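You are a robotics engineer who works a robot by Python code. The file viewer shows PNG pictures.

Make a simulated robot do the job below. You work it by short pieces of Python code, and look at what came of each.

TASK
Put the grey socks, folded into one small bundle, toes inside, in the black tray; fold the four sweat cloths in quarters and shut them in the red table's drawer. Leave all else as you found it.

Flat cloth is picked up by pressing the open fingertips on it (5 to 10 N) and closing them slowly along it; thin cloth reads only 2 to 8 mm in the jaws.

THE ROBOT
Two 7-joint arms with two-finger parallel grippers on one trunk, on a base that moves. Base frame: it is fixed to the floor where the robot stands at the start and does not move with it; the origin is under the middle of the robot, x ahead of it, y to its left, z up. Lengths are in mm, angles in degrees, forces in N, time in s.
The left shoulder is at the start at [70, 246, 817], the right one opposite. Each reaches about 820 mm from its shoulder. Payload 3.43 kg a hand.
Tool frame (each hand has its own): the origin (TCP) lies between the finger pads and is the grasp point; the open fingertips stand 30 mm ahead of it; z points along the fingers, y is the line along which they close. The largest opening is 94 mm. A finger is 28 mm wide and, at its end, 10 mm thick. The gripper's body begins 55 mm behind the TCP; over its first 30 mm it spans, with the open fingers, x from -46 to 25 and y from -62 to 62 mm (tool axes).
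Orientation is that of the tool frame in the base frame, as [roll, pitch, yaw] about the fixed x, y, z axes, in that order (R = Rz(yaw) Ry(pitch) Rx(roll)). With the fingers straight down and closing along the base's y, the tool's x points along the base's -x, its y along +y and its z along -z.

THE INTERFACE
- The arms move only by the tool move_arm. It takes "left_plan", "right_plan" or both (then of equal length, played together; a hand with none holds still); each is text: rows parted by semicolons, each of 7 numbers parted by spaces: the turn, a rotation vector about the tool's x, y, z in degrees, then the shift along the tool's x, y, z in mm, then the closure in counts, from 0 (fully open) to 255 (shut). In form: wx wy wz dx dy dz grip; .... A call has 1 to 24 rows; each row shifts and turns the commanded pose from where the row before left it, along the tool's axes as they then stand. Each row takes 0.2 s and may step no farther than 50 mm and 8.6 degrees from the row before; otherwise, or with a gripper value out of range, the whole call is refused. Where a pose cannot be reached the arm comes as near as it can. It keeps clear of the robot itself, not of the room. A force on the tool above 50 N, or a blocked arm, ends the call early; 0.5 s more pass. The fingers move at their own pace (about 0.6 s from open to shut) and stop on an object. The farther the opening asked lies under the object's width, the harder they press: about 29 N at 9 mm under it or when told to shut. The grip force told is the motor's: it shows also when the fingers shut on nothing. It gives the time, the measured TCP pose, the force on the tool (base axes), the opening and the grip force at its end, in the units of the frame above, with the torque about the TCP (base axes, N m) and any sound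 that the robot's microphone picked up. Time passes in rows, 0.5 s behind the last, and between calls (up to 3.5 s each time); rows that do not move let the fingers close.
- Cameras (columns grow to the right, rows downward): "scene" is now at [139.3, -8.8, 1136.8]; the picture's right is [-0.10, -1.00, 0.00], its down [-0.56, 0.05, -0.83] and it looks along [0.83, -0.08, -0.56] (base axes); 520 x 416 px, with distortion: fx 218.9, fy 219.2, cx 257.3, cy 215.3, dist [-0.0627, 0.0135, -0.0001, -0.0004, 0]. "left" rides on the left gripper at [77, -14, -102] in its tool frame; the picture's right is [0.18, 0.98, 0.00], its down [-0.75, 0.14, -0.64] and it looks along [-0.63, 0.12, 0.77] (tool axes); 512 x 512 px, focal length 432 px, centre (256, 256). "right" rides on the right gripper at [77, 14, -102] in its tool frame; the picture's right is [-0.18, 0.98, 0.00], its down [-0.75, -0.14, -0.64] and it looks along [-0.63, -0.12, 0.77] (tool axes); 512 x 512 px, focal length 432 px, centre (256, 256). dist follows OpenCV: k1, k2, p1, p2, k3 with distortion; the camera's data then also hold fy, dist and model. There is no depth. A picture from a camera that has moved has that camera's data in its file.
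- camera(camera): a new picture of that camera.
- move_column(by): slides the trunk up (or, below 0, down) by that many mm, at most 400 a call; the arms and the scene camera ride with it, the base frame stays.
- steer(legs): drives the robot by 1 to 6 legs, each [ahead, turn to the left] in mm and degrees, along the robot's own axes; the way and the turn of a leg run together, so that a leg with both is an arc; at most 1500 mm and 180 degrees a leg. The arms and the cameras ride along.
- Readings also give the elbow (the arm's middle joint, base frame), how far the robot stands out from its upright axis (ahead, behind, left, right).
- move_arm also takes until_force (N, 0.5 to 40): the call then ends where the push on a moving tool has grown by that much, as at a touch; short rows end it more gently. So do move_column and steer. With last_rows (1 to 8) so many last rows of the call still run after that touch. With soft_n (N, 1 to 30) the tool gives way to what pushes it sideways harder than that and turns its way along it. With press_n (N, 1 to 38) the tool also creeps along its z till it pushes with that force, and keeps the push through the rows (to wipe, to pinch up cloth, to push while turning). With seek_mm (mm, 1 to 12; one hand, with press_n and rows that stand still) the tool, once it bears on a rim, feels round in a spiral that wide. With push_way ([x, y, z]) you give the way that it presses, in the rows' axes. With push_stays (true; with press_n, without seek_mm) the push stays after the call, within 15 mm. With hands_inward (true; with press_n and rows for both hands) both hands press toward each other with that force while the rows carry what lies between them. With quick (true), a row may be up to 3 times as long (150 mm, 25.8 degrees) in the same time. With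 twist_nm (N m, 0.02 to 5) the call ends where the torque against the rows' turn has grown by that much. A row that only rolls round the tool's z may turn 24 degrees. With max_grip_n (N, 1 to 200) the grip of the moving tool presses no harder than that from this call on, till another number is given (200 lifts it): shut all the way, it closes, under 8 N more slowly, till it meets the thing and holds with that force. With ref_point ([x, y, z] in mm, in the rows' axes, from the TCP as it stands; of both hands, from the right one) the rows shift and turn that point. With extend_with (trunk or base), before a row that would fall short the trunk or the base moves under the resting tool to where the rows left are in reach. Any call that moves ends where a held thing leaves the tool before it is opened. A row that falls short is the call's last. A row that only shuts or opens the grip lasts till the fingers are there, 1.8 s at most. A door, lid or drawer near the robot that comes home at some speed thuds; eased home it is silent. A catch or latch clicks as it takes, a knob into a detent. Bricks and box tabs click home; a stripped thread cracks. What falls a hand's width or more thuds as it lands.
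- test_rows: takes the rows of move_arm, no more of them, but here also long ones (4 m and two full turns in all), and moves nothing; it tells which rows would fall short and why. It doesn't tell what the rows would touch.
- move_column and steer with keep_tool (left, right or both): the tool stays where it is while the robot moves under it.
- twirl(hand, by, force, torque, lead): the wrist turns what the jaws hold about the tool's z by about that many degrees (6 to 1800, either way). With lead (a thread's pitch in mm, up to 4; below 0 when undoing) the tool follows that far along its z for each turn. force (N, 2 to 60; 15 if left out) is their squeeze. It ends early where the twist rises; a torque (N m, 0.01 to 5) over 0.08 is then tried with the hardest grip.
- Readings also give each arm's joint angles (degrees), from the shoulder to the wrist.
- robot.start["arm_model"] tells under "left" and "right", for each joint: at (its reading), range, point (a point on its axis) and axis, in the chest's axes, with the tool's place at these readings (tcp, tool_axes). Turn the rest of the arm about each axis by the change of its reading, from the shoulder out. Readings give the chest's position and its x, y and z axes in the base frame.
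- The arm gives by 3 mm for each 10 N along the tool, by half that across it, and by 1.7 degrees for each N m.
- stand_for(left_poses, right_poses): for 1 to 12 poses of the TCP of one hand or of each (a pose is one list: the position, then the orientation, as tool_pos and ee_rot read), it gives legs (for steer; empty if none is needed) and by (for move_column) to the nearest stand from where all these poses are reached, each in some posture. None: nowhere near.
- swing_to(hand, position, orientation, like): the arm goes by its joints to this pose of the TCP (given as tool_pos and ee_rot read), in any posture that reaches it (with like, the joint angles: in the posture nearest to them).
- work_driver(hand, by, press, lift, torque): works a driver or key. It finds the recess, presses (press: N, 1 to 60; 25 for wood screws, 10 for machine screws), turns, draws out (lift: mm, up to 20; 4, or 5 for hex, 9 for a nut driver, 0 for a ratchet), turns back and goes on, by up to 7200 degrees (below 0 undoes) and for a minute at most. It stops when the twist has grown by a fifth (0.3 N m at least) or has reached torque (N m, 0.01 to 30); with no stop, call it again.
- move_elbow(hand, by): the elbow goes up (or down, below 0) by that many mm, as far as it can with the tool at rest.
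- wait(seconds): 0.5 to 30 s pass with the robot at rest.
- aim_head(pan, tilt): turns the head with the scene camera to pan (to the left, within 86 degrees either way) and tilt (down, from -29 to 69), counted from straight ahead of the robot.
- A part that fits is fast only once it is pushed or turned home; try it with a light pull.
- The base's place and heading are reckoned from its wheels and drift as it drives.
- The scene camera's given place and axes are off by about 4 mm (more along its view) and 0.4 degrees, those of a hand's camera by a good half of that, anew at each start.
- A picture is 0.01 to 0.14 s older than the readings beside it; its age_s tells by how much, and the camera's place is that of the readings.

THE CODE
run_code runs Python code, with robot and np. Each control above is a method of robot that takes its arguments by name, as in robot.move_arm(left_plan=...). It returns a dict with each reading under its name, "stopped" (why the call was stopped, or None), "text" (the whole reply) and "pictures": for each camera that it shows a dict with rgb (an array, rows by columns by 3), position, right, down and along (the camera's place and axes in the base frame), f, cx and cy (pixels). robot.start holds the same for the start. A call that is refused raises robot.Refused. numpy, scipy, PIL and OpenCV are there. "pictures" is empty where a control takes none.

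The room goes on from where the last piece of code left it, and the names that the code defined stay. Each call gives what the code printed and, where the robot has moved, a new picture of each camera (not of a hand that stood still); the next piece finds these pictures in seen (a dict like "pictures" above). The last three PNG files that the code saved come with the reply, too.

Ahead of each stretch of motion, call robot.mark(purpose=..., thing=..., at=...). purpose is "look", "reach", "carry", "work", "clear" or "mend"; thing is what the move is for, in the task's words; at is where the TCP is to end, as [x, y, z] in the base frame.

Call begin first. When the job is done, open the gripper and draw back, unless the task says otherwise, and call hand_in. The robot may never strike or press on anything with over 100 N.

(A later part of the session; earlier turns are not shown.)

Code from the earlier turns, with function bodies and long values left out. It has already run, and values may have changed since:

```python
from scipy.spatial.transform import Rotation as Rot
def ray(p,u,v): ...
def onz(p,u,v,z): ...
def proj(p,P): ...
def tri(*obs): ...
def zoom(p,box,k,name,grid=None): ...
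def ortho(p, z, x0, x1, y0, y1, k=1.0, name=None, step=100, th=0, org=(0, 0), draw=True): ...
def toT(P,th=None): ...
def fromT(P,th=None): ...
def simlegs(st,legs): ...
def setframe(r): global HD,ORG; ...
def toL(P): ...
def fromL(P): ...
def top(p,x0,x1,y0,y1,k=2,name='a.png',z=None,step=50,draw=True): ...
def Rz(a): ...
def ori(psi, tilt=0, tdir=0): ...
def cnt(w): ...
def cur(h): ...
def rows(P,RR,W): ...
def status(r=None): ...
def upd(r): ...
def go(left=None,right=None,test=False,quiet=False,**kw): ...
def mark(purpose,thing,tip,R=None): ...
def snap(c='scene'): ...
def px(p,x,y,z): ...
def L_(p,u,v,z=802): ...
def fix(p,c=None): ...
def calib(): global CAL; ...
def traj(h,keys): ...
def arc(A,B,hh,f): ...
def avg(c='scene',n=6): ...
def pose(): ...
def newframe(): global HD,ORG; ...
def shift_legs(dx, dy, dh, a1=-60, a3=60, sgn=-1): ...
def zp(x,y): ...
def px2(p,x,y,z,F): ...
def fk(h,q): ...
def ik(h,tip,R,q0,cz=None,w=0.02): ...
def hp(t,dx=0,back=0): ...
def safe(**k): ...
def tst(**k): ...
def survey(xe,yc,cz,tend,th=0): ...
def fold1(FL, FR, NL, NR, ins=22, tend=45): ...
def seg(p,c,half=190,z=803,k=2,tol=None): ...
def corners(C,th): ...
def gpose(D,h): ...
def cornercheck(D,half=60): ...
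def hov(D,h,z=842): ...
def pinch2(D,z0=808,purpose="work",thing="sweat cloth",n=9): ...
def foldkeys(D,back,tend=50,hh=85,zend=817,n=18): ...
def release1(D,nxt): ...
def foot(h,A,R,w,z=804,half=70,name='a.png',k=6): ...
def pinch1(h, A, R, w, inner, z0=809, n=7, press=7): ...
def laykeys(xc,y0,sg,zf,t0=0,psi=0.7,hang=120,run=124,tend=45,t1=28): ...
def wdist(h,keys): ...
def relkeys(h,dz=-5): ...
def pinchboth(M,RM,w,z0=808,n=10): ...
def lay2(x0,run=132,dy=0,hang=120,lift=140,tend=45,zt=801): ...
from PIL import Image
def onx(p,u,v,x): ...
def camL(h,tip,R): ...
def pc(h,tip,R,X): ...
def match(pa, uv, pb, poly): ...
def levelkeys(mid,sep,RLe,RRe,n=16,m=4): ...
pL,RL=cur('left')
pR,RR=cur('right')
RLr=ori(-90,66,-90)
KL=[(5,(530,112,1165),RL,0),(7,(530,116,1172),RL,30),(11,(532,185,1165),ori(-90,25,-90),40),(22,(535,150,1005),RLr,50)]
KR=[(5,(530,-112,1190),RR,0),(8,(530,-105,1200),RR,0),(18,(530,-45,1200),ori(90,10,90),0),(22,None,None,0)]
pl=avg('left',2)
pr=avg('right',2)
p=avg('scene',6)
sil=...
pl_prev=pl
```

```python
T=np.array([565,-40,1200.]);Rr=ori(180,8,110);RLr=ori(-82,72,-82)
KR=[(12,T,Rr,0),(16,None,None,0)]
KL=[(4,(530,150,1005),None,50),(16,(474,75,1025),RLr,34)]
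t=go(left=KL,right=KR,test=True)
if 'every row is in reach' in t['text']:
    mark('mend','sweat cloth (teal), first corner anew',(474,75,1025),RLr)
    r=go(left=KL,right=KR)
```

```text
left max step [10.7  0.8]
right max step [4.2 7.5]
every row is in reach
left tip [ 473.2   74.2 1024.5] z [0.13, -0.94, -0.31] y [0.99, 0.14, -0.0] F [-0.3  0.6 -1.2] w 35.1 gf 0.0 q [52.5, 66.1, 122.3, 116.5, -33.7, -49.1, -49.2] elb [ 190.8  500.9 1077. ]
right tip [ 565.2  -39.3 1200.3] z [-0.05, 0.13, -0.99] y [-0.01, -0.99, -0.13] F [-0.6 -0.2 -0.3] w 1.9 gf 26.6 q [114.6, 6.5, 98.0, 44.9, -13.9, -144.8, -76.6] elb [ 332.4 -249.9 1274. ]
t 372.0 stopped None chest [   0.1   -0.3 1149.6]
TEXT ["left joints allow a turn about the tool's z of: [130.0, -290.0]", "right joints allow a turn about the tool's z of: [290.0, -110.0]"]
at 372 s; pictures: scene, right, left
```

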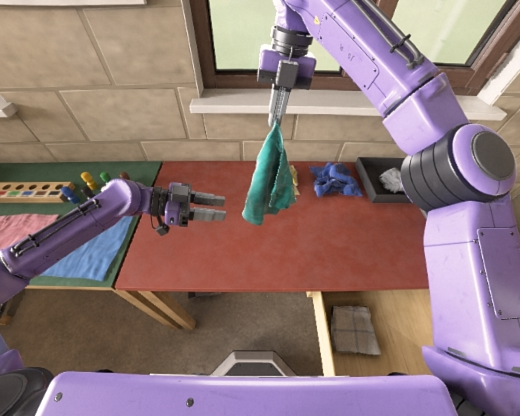

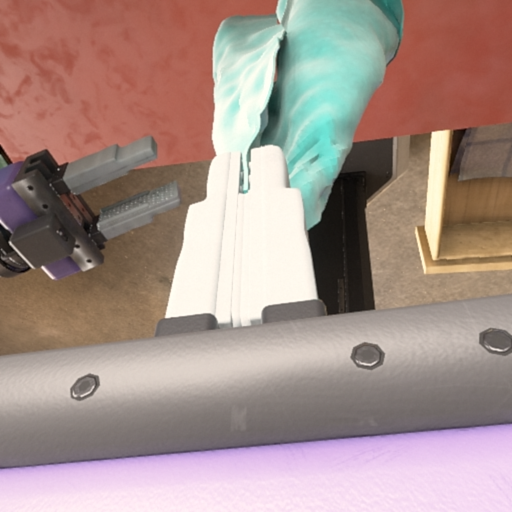

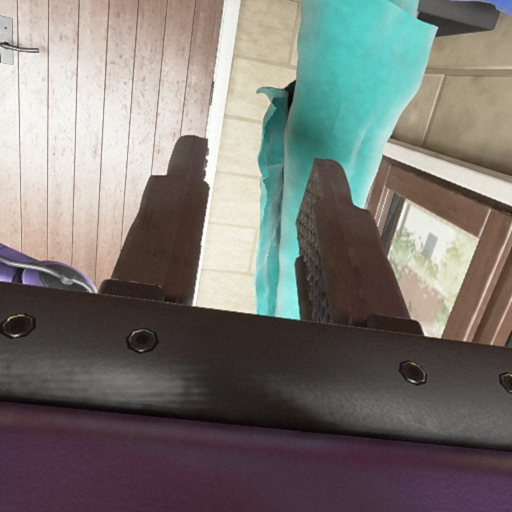

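```python
pl=avg('left',2);p=avg('scene',8)
zoom(pl,(220,50,340,220),6,'h1.png');zoom(p,(230,160,305,235),12,'z1.png')
Cp=np.array([565.2,-39.3,1200.3])+Rz(90)@np.array([3,80,-195.]);print(Cp,proj(pl,fromL(Cp)[None]),proj(p,fromL(Cp)[None]))
```

```text
[ 485.2  -36.3 1005.3] [[248.  108.8]] [[268.4 209.9]]
at 373 s; pictures: h1.png, z1.png
```

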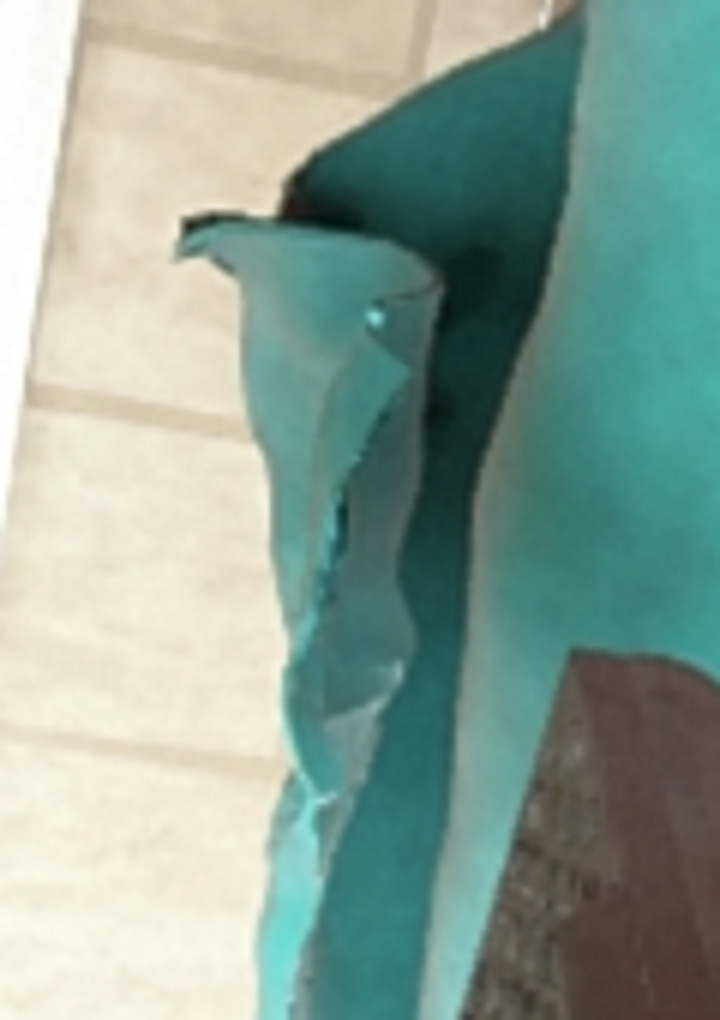

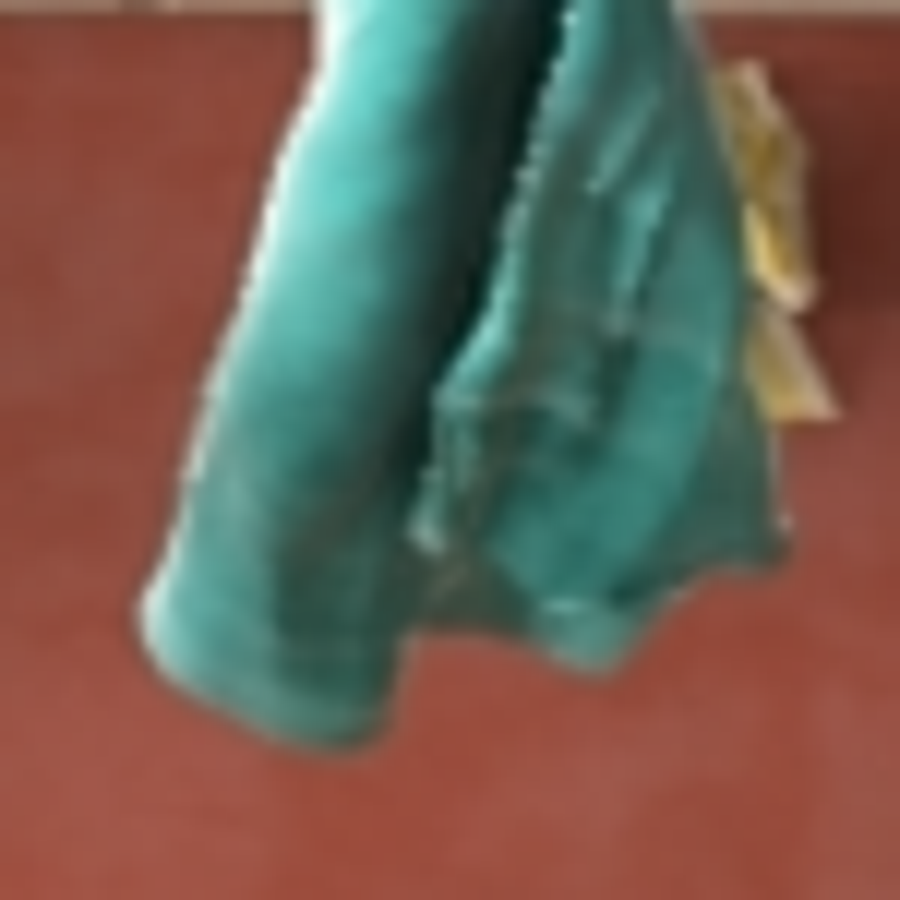

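```python
Xc,e=tri((pl,281.6,102.8),(p,264.3,204.3));C=toL(Xc);print(C.round(1),e)
Xk,e=tri((pl,271.5,183),(p,265.8,192.5));print('kink',toL(Xk).round(1),e)
# previous left picture turned with the cloth, as a check
o,d=ray(pl_prev,110+460/3.5-.5,572/3.5-.5);o=toL(o);d=toL(np.array(d)+fromL([0,0,0]))
o2=np.array([565.2,-39.3,1200.3])+Rz(90)@(o-np.array([529.5,-45.9,1201]));d2=Rz(90)@d
print('old ray near',(o2+d2*((C-o2)@d2)).round(1))
def ony(p,u,v,y):
    o,d=ray(p,u,v);o=toL(o);d=toL(np.array(d)+fromL([0,0,0]));return (o+d*(y-o[1])/d[1]).round(1)
for nm,(u,v),ys in [('lobe',(302,120),(-20,0,20)),('e2',(293,97),(-40,-50)),('e2b',(260,86),(-70,-80))]:
    print(nm,[ony(pl,u,v,y) for y in ys])
```

```text
[ 504.1  -26.6 1000.5] [3.2, 3.2]
kink [ 506.5  -28.5 1045.5] [1.7, 1.7]
old ray near [ 504.2  -35.1 1006.2]
lobe [array([ 513.2,  -20. , 1005.2]), array([ 506.9,    0. , 1004.1]), array([ 500.7,   20. , 1002.9])]
e2 [array([511.2, -40. , 994.6]), array([514. , -50. , 994.7])]
e2b [array([496.7, -70. , 992.1]), array([498.8, -80. , 992.1])]
at 373 s; pictures: none, as the robot has not moved
```

```python
def rayL(p,u,v):
    o,d=ray(p,u,v);return toL(o),toL(np.array(d)+fromL([0,0,0]))
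def oldray(u,v):
    o,d=rayL(pl_prev,110+u/3.5-.5,v/3.5-.5)
    return np.array([565.2,-39.3,1200.3])+Rz(90)@(o-np.array([529.5,-45.9,1201])),Rz(90)@d
def cross2(r1,r2):
    A=np.zeros((3,3));b=np.zeros(3)
    for o,d in(r1,r2):M=np.eye(3)-np.outer(d,d);A+=M;b+=M@o
    X=np.linalg.solve(A,b);o,d=r2;return o+d*((X-o)@d),np.linalg.norm(np.cross(X-o,d))
cz=lambda u,v:rayL(pl,220+u/6-.5,50+v/6-.5)
for nm,a,b in [('corner',(460,572),(372,320)),('e2a',(402,520),(440,285)),('e2b',(350,495),(385,240)),('e2c',(275,492),(300,222)),('kink',(398,790),(315,800)),('e1',(430,660),(335,500))]:
    X,e=cross2(oldray(*a),cz(*b));print(nm,X.round(1),round(e,1))
for uv in [(540,310),(480,460),(468,600),(450,820)]: print([ony(pl,220+uv[0]/6,50+uv[1]/6,y) for y in(-15,0)])
```

```text
corner [503.8 -35.3 998.8] 3.7
e2a [513.1 -47.  994.7] 2.2
e2b [509.2 -57.2 991.5] 2.3
e2c [503.  -70.4 991.3] 3.1
kink [ 508.8  -40.7 1046.7] 1.6
e1 [ 504.4  -38.6 1016.1] 3.5
[array([513.9, -15. , 995. ]), array([509.1,   0. , 994.8])]
[array([ 511.3,  -15. , 1008.5]), array([ 506.6,    0. , 1007.4])]
[array([ 513.,  -15., 1021.]), array([ 508.2,    0. , 1019.1])]
[array([ 515.8,  -15. , 1041.7]), array([ 510.8,    0. , 1038.5])]
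at 373 s; pictures: none, as the robot has not moved
```

```python
Rg=ori(-57,74,-57);G=np.array([510.5,-54,1004.])
mark('mend','sweat cloth (teal), first corner anew',G,Rg)
r=safe(left=[(5,G-85*Rg[:,2],Rg,24),(9,G-26*Rg[:,2],Rg,24),(10,None,None,24)])
pl=avg('left',2);p=avg('scene',6)
zoom(pl,(150,40,380,280),4,'h1.png');zoom(p,(230,160,305,235),12,'z1.png')
```

```text
left tip [ 497.7  -33.  1010.8] z [0.53, -0.8, -0.28] y [0.84, 0.55, 0.0] F [-0.8 -1.2 -2.2] w 24.0 gf 0.0 q [54.3, 49.7, 111.9, 126.3, -133.8, -31.7, 39.0] elb [ 245.7  449.4 1038. ]
right tip [ 565.3  -39.4 1200.2] z [-0.05, 0.13, -0.99] y [-0.01, -0.99, -0.13] F [-0.4 -0.2  0. ] w 1.9 gf 26.5 q [114.5, 6.6, 98.0, 45.1, -14.0, -144.7, -76.6] elb [ 332.6 -250.9 1275. ]
t 375.7 stopped None chest [   0.2   -0.3 1150.2]
TEXT ["left joints allow a turn about the tool's z of: [250.0, -160.0]"]
at 376 s; pictures: scene, left, h1.png, z1.png
```

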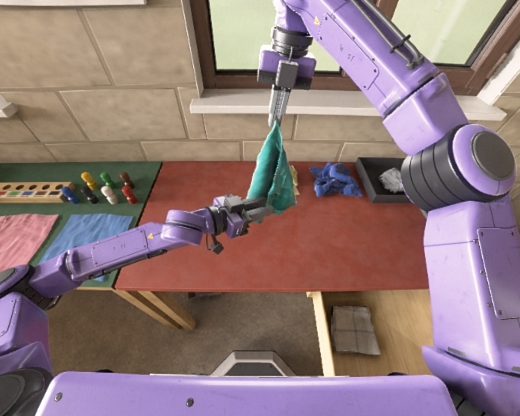

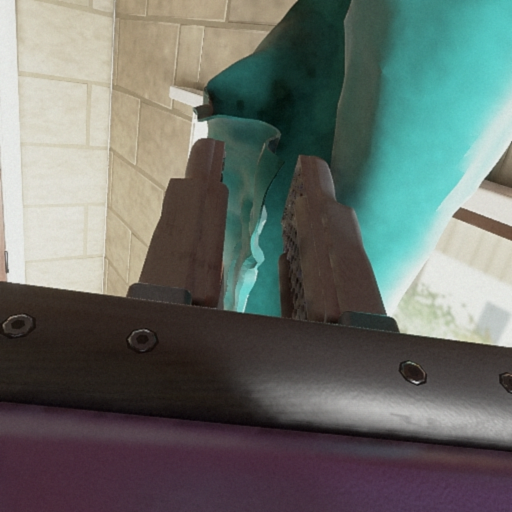

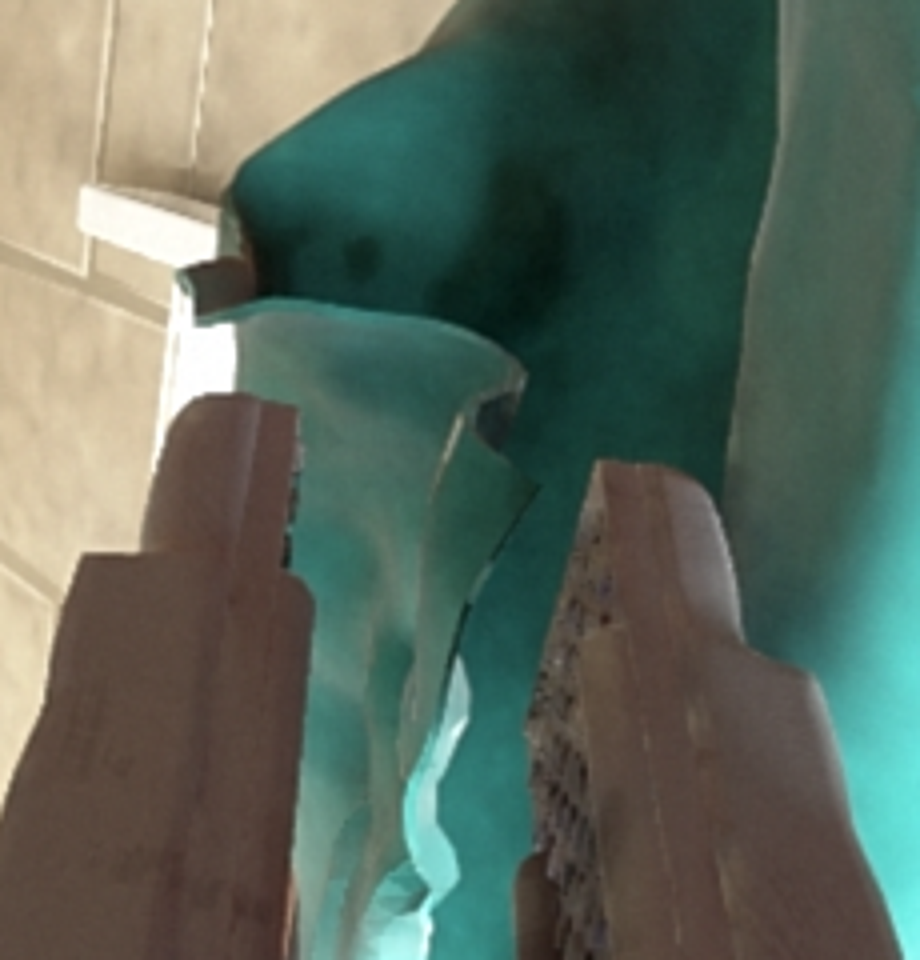

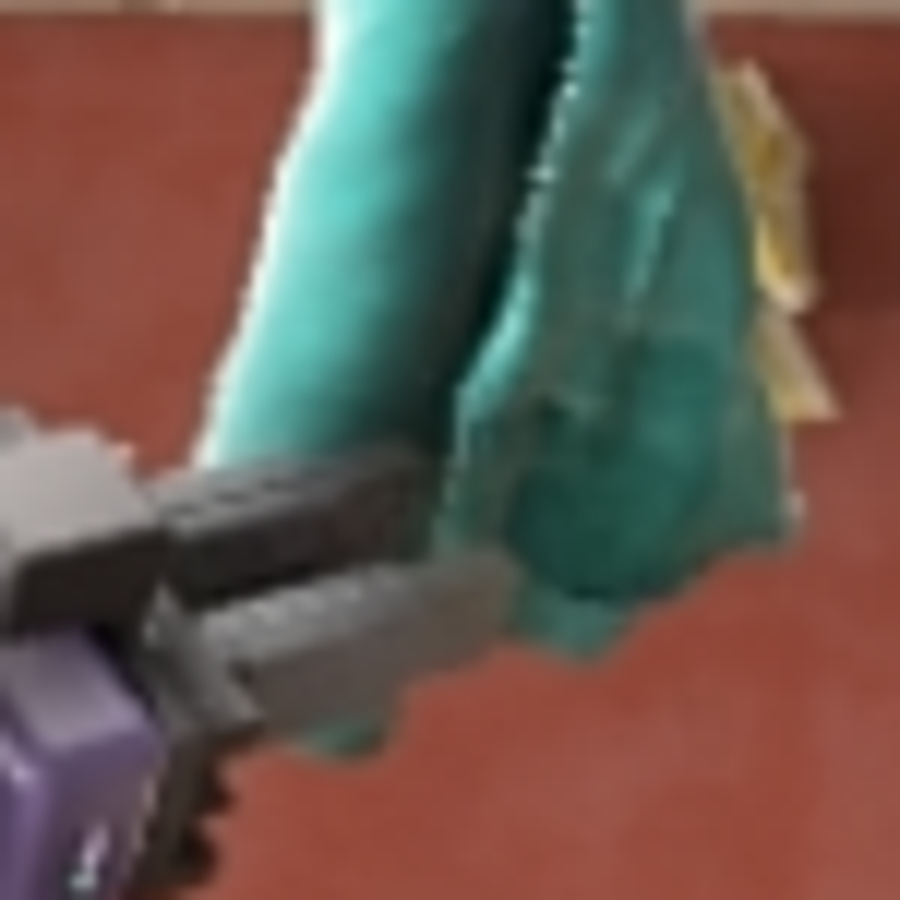

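```python
Xc,e=tri((pl,284.5,161.5),(p,266,204.5));C=toL(Xc);print(C.round(1),e,(C-cur('left')[0])@Rg)
G2=G+4*Rg[:,1]+3*Rg[:,2]
r=safe(left=[(4,G2,Rg,24),(8,G2,Rg,0),(9,None,None,0)])
pl=avg('left',2);p=avg('scene',6)
zoom(pl,(150,40,380,280),4,'h1.png');zoom(p,(230,160,305,235),12,'z1.png')
```

```text
[ 506.6  -30.8 1001.8] [0.6, 0.6] [7.9 8.7 5.4]
left tip [ 516.   -54.2 1003.1] z [0.53, -0.8, -0.28] y [0.84, 0.55, 0.0] F [-0.5 -1.  -1.6] w 5.7 gf 25.4 q [55.3, 44.1, 110.6, 120.6, -134.5, -31.8, 38.3] elb [ 263.3  427.4 1030. ]
right tip [ 565.3  -39.3 1200.2] z [-0.05, 0.13, -0.99] y [-0.01, -0.99, -0.13] F [-0.4  0.  -0.1] w 1.9 gf 26.4 q [114.5, 6.6, 98.0, 45.1, -14.0, -144.7, -76.6] elb [ 332.6 -250.9 1275. ]
t 378.5 stopped None chest [   0.1   -0.3 1150.2]
TEXT ["left joints allow a turn about the tool's z of: [250.0, -160.0]"]
at 379 s; pictures: scene, left, h1.png, z1.png
```

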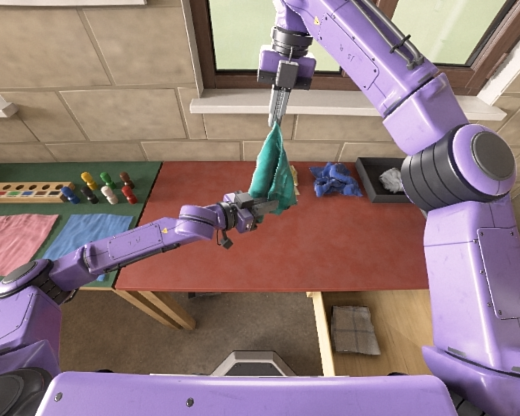

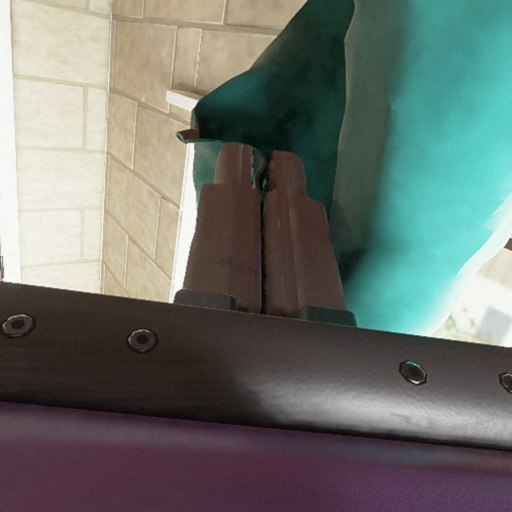

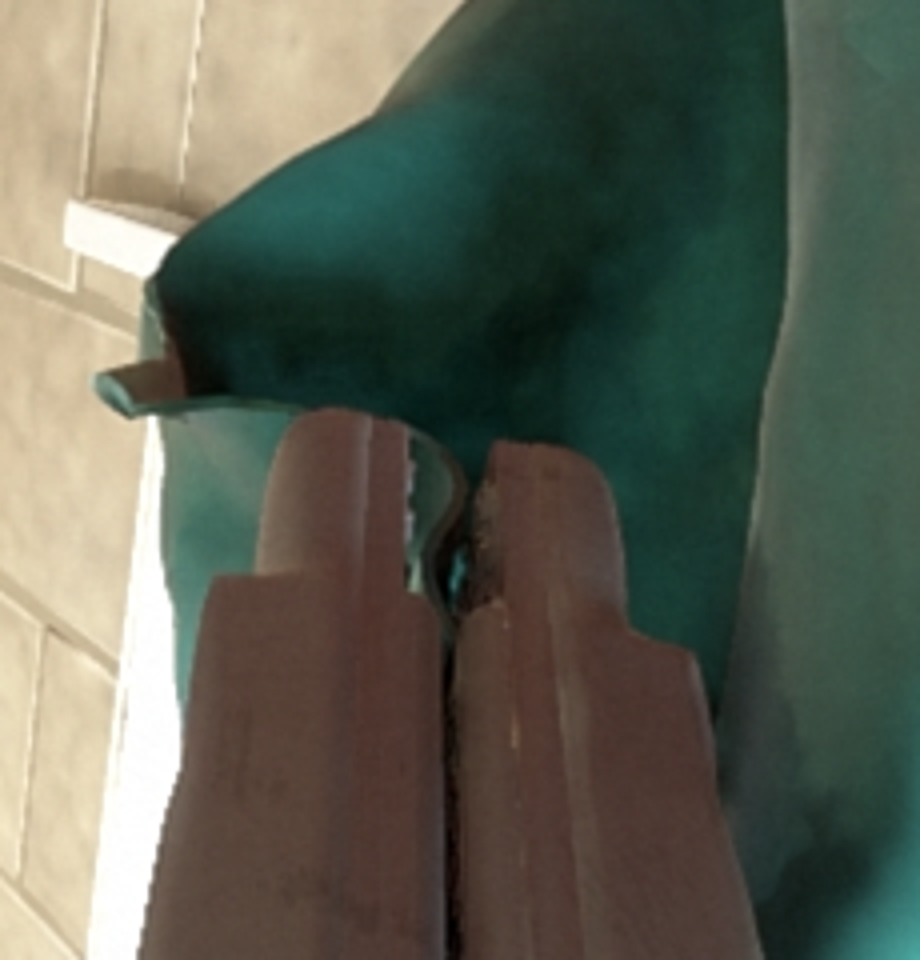

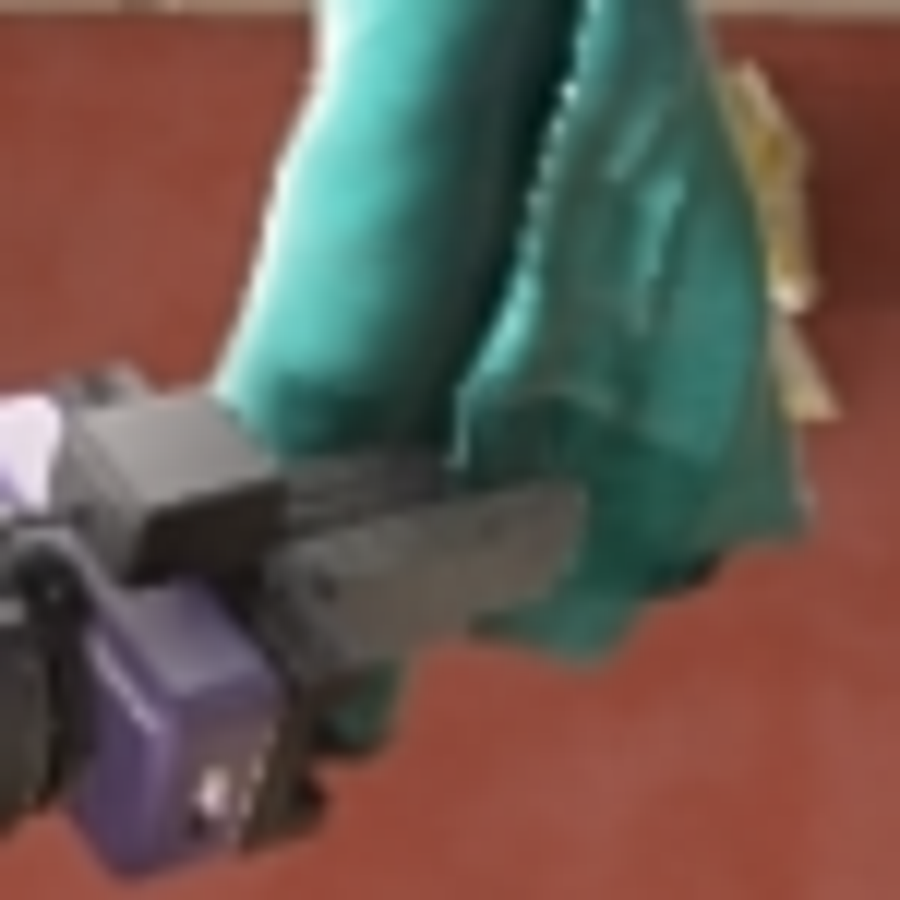

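```python
K=levelkeys((520,-10,1120),240,ori(-90,5,-90),ori(90,5,90),n=18,m=6)
print(wdist('left',K['left']))
mark('mend','sweat cloth (teal)',K['left'][-1][1],K['left'][-1][2])
r=safe(**K)
p=avg('scene',4);zoom(p,(170,110,370,270),5,'z1.png')
```

```text
[363. 362. 361. 362. 364. 368. 373. 379. 387. 395. 405. 415. 426. 438.
 450. 463. 476. 490. 502.]
left tip [ 520.1  110.8 1120.8] z [0.0, -0.09, -1.0] y [1.0, -0.0, 0.0] F [ 0.7 -0.3 -0.8] w 5.4 gf 24.2 q [113.5, 32.6, 89.4, 84.8, -25.4, -123.1, 7.7] elb [ 308.8  377.2 1252. ]
right tip [ 520.1 -129.8 1119.8] z [-0.01, 0.09, -1.0] y [-1.0, -0.0, 0.01] F [-0.1  0.2  0.1] w 1.9 gf 26.8 q [126.3, 33.4, 71.6, 85.7, -20.6, -111.5, -5.0] elb [ 282.9 -382.9 1294. ]
t 383.0 stopped None chest [   0.1   -0.1 1149.1]
TEXT ["left joints allow a turn about the tool's z of: [210.0, -230.0]", "right joints allow a turn about the tool's z of: [230.0, -210.0]"]
at 383 s; pictures: scene, right, left, z1.png
```

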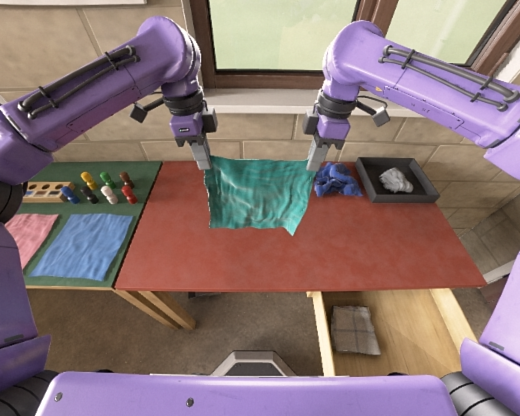

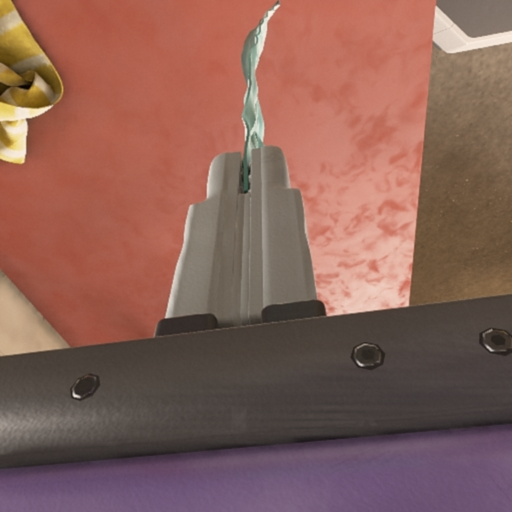

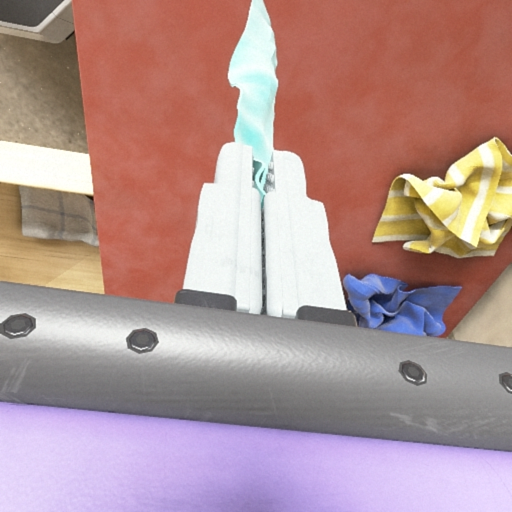

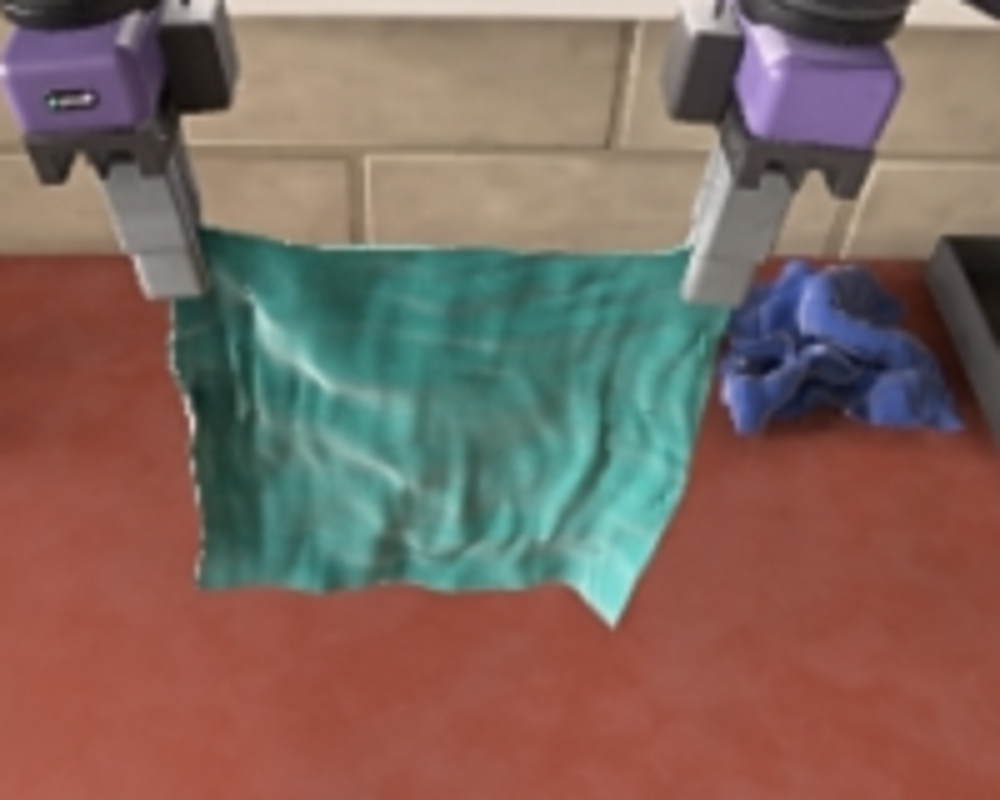

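```python
p=avg('scene',6)
for u,v in [(200,587),(300,590),(400,585),(500,590),(570,585),(612,628)]: print(onx(p,170+u/5-.5,110+v/5-.5,520))
def both(keys,yc,sep,tin=4):
    K={'left':[],'right':[]}
    for n,x,H,t in keys:
        Rt=Rot.from_rotvec([0,-np.radians(t),0]).as_matrix()
        K['left'].append((n,(x,yc+sep/2,801+H),Rt@ori(-90,tin,-90),0));K['right'].append((n,(x,yc-sep/2,802+H),Rt@ori(90,tin,90),0))
    return K
x0=440
KA=both([(6,x0-4,282,0),(9,x0+18,255,0),(13,x0+82,200,0),(17,x0+132,152,0),(20,x0+152,130,0),(21,x0+152,130,0)],-70,247)
go(test=True,**KA)
```

```text
[520. 142. 873.]
[520.  79. 872.]
[520.  15. 879.]
[520. -48. 875.]
[520. -91. 882.]
[ 520. -125.  833.]
left max step [23.7  0.2]
right max step [24.3  0.2]
every row is in reach
at 384 s; pictures: scene
```

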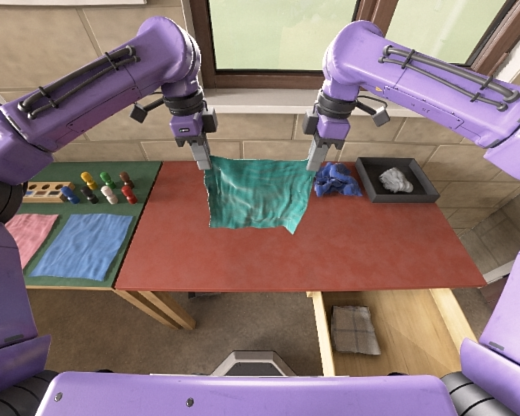

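```python
KA=both([(2,512,312,0),(8,x0+2,274,0),(10,x0,262,0),(13,x0+22,238,0),(16,x0+76,190,0),(19,x0+124,144,0),(22,x0+148,121,0)],-70,246)
for h,s in(('left',1),('right',-1)):
    k=KA[h][0];KA[h][0]=(k[0],(k[1][0],-17+s*121,k[1][2]),k[2],0)
mark('work','sweat cloth (teal), first fold',KA['right'][-1][1],KA['right'][-1][2])
r=safe(**KA)
p=avg('scene',6);top(p,380,700,-280,140,2.4,'t1.png',z=803,step=20)
```

```text
left tip [587.   53.2 920.6] z [-0.01, -0.07, -1.0] y [1.0, 0.0, -0.01] F [-0.1 -0.1 -0.2] w 5.4 gf 24.3 q [90.1, 18.4, 88.3, 69.4, -54.3, -103.4, -6.7] elb [ 353.5  309.5 1149. ]
right tip [ 588.9 -193.7  922.7] z [0.0, 0.07, -1.0] y [-1.0, 0.0, -0.0] F [-0.7 -0.   0.1] w 1.9 gf 26.9 q [103.9, 36.3, 68.2, 79.2, -46.2, -91.3, -24.0] elb [ 315. -396. 1199.]
t 388.7 stopped None chest [   0.5   -0.4 1149.5]
TEXT ["left joints allow a turn about the tool's z of: [180.0, -230.0]", "right joints allow a turn about the tool's z of: [250.0, -160.0]"]
at 389 s; pictures: scene, right, left, t1.png
```

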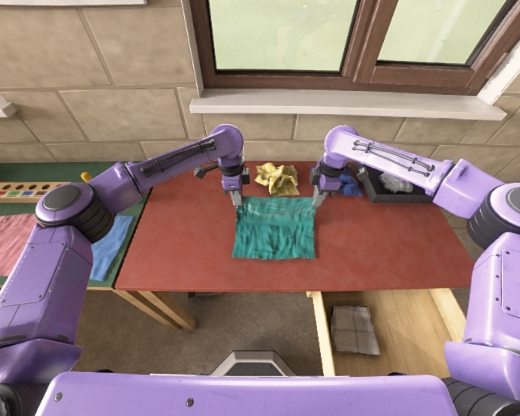

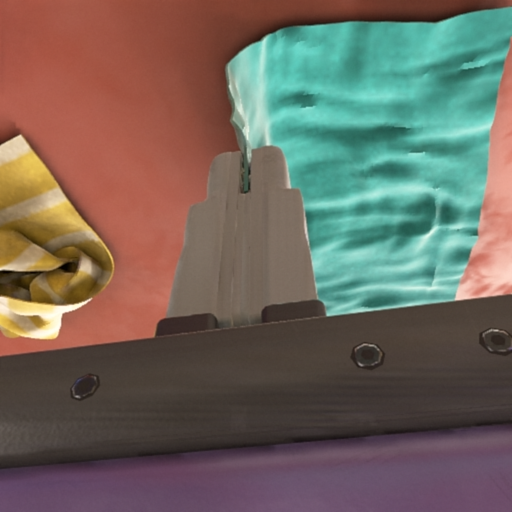

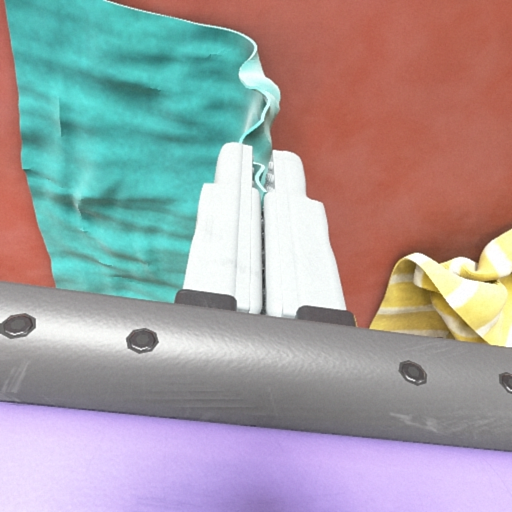

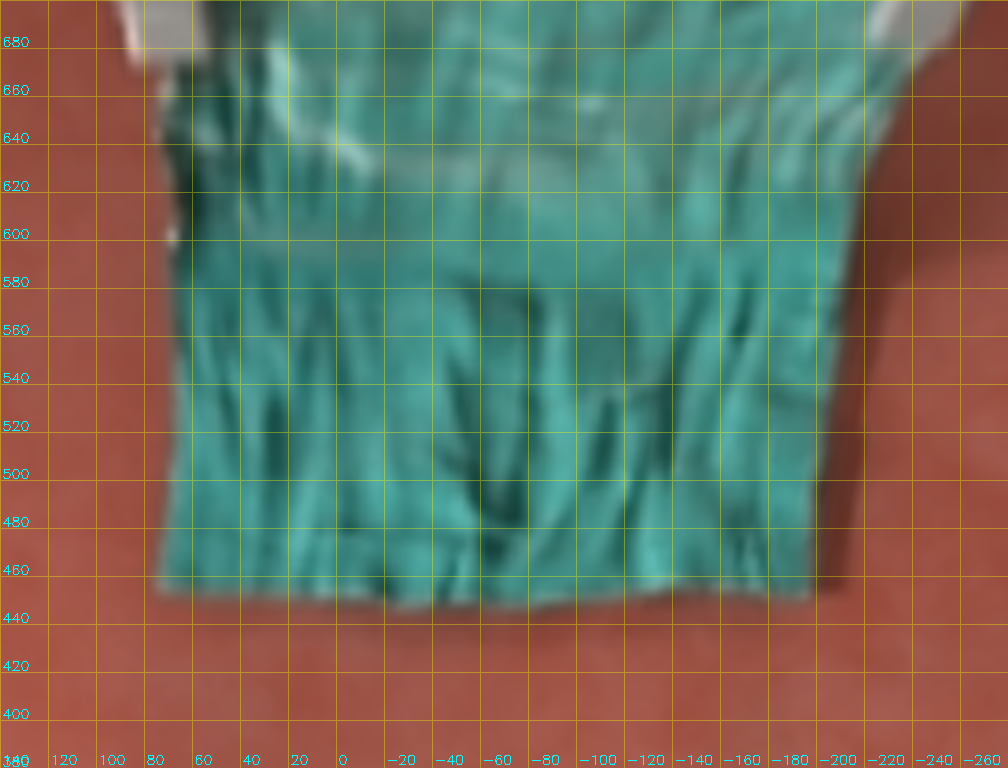

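```python
KB=both([(3,556,116,10),(6,524,99,22),(9,498,73,34),(12,482,42,44),(15,476,15,50)],-63,246,tin=2)
for h,s in(('left',1),('right',-1)):
    for i,yc in((0,-68),(1,-66),(2,-64)):
        k=KB[h][i];KB[h][i]=(k[0],(k[1][0],yc+s*123,k[1][2]),k[2],0)
mark('work','sweat cloth (teal), first fold',KB['right'][-1][1],KB['right'][-1][2])
r=safe(**KB)
p=avg('scene',6);top(p,380,700,-280,140,2.4,'t1.png',z=805,step=20)
```

```text
left tip [476.5  60.2 816.2] z [0.77, -0.04, -0.64] y [0.64, -0.0, 0.77] F [ 0.9 -3.5 -1.2] w 5.4 gf 24.0 q [78.1, 32.5, 64.8, 122.7, -138.4, -96.7, 49.3] elb [ 320.5  379.5 1084. ]
right tip [ 476.3 -186.3  817.3] z [0.77, 0.03, -0.64] y [-0.64, -0.0, -0.77] F [ 0.9 -0.8  1.1] w 1.9 gf 25.7 q [87.7, 57.5, 52.4, 132.2, -153.8, -77.8, 39.4] elb [ 244.5 -478.  1123.9]
t 392.3 stopped None chest [   0.1   -0.3 1149.4]
TEXT ["left joints allow a turn about the tool's z of: [220.0, -170.0]", "right joints allow a turn about the tool's z of: [150.0, -230.0]"]
at 392 s; pictures: scene, right, left, t1.png
```

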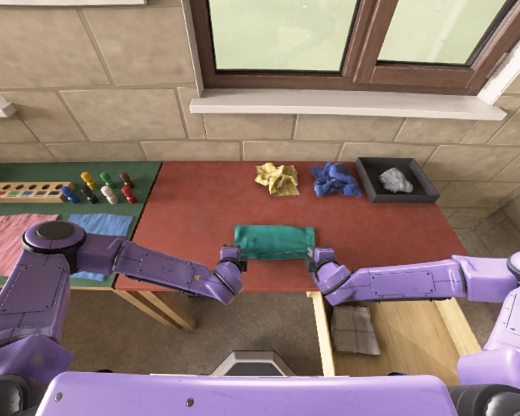

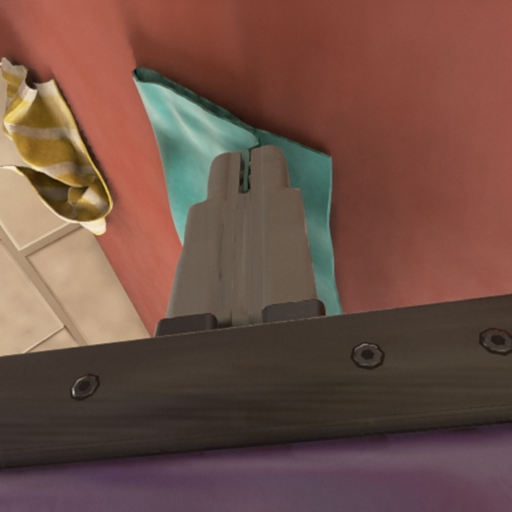

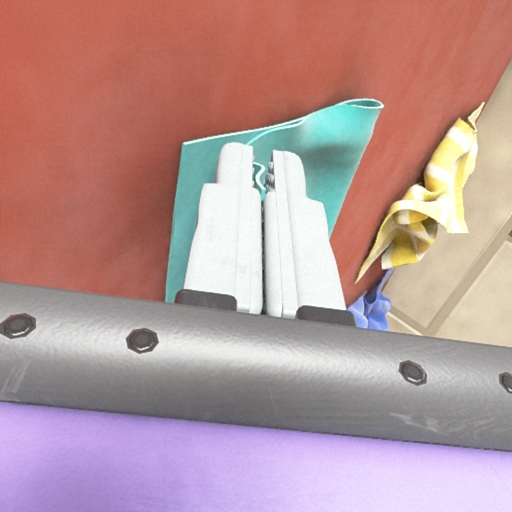

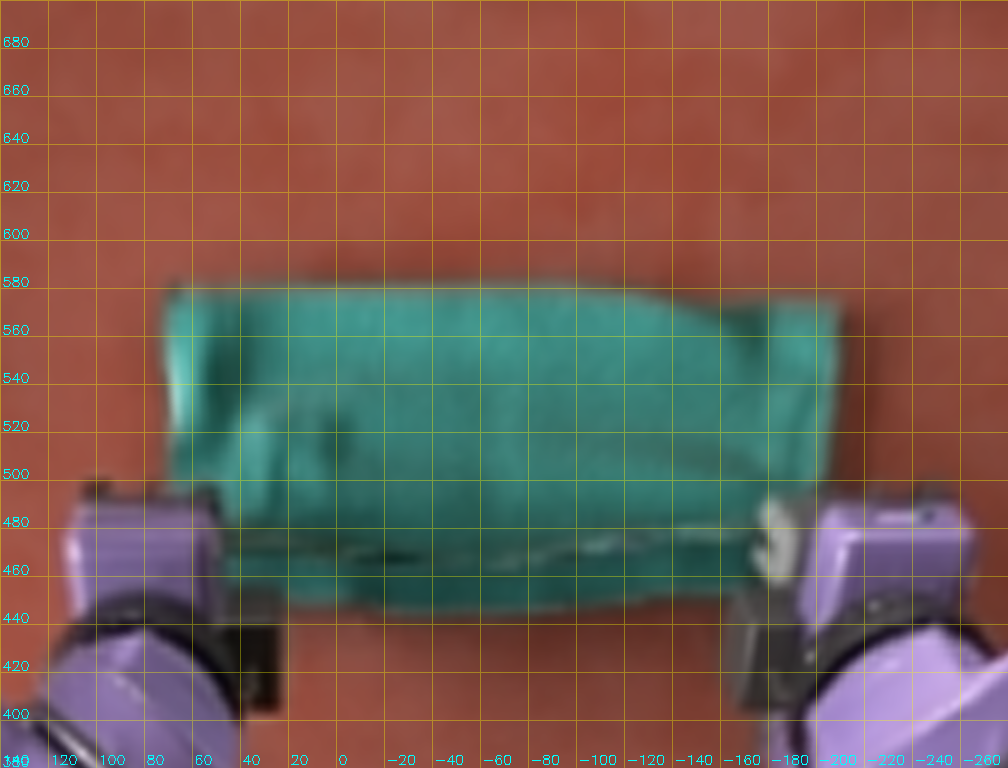

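```python
kl,el=relkeys('left',-2);kr,er=relkeys('right',-2)
KL=kl+[(11,el+[-5,25,45],None,30),(21,(470,190,900),ori(-90,10,-90),48)]
KR=kr+[(10,er+[0,0,45],None,30),(16,(480,-135,885),ori(45,22,0),56),(22,(512,-66,862),ori(0),60)]
mark('clear','sweat cloth (teal)',(512,-66,862),ori(0))
r=safe(left=KL,right=KR)
p=avg('scene',6);top(p,380,700,-280,140,2.4,'t1.png',z=805,step=20)
pr=avg('right',2);top(pr,420,620,-220,100,3,'t2.png',z=805,step=20)
```

```text
left max step [16.4  5.1]
right max step [20.1  8.9]
right hand would fall short: row 10 (row 10: joint 4 at its end (1 is at the shoulder); short by 5.0 mm and 0.0 degrees; another posture of the arm reaches the last pose; with extend_with the robot looks for a place from which the rows are in reach)

Traceback (most recent call last):
  File "code124", line 5, in <module>
    r=safe(left=KL,right=KR)
  File "code42", line 8, in safe
    print(buf.getvalue());raise RuntimeError('not in reach, nothing moved')
                          ^^^^^^^^^^^^^^^^^^^^^^^^^^^^^^^^^^^^^^^^^^^^^^^^^
RuntimeError: not in reach, nothing moved
at 392 s; pictures: scene
```

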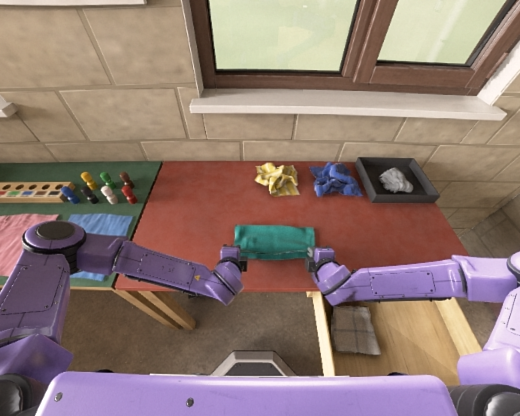

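```python
KL=kl+[(11,el+[0,20,45],ori(-90,32,-10),30),(22,(470,190,900),ori(-90,10,-90),48)]
KR=kr+[(10,er+[2,0,42],ori(85,36,0),30),(17,(485,-125,882),ori(43,16,0),56),(24,(512,-66,862),ori(0),60)]
r=safe(left=KL,right=KR)
p=avg('scene',6);top(p,380,700,-280,140,2.4,'t1.png',z=805,step=20)
pr=avg('right',2);top(pr,420,620,-220,100,3,'t2.png',z=805,step=20)
```

```text
left tip [469.9 189.9 900.1] z [0.0, -0.17, -0.99] y [1.0, -0.0, 0.0] F [-0.3 -0.2 -0.1] w 48.9 gf 0.0 q [93.9, 58.1, 80.2, 111.7, -58.1, -89.8, -11.3] elb [ 247.6  476.3 1157. ]
right tip [511.8 -66.6 861.8] z [-0.0, 0.0, -1.0] y [0.0, 1.0, 0.0] F [-0.4  0.   0.1] w 59.4 gf 0.0 q [97.7, 24.5, 69.7, 90.6, -57.5, -86.7, 89.0] elb [ 343.1 -341.6 1176. ]
t 397.9 stopped None chest [   0.1   -0.3 1149.7]
TEXT ["left joints allow a turn about the tool's z of: [170.0, -270.0]", "right joints allow a turn about the tool's z of: [140.0, -280.0]"]
at 398 s; pictures: scene, right, left, t1.png, t2.png
```

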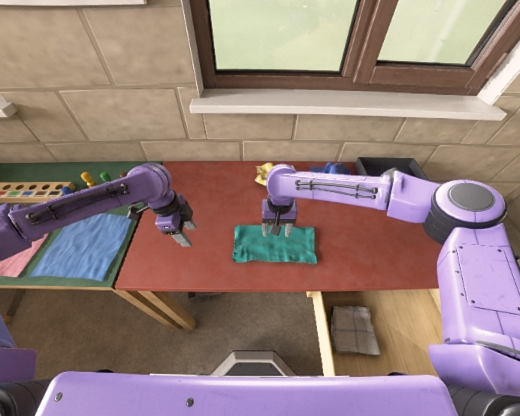

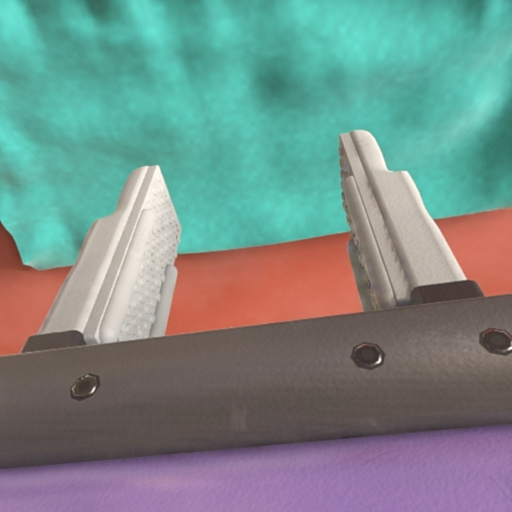

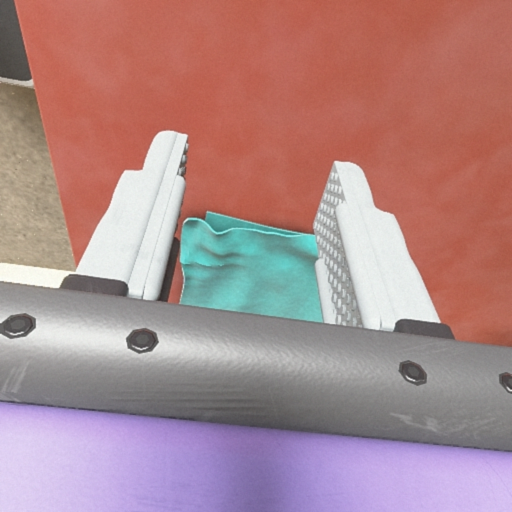

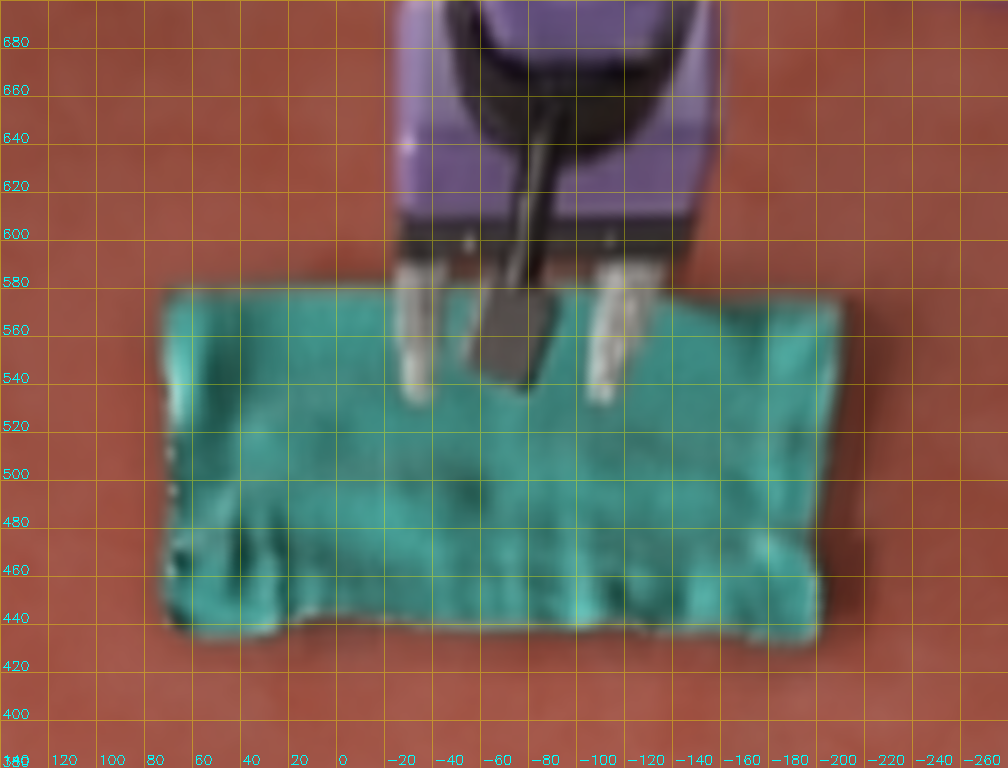

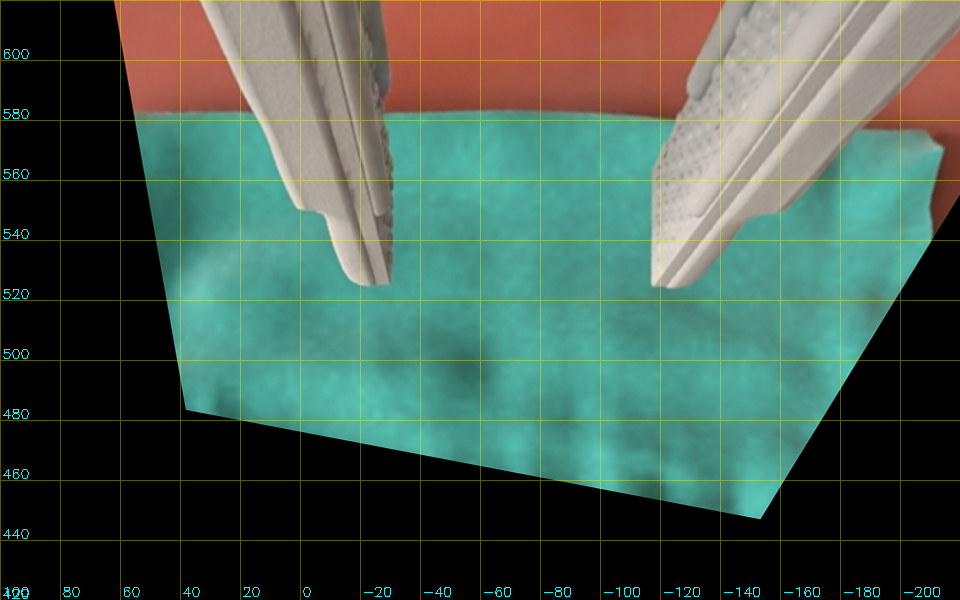

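```python
mark('work','sweat cloth (teal), second fold',(517,-66,804),ori(0))
r=pinch1('right',np.array([517,-66,0.]),ori(0),60,[0,0,0],z0=811,n=11)
p=avg('scene',6);top(p,380,700,-280,140,2.4,'t1.png',z=805,step=20)
pr=avg('right',2);Image.fromarray(pr['rgb'][:340]).resize((1280,850),Image.BICUBIC).save('h1.png')
pl=avg('left',2);zoom(pl,(130,150,380,340),4,'h2.png')
```

```text
left tip [469.3 190.2 900.4] z [0.0, -0.17, -0.99] y [1.0, -0.0, 0.0] F [ 0.  -0.1  0.1] w 48.9 gf 0.1 q [93.9, 58.2, 80.2, 111.7, -58.0, -89.8, -11.3] elb [ 247.6  476.3 1157. ]
right tip [517.2 -65.2 803.4] z [-0.0, 0.01, -1.0] y [-0.0, 1.0, 0.01] F [ 0.1 -0.4  6.9] w 9.2 gf 27.7 q [91.5, 22.0, 67.4, 85.6, -63.6, -80.3, 85.4] elb [ 348.9 -329.2 1146. ]
t 402.9 stopped None chest [  -0.8   -0.1 1149.5]
TEXT ["right joints allow a turn about the tool's z of: [140.0, -260.0]"]
at 403 s; pictures: scene, right, t1.png, h1.png, h2.png
```

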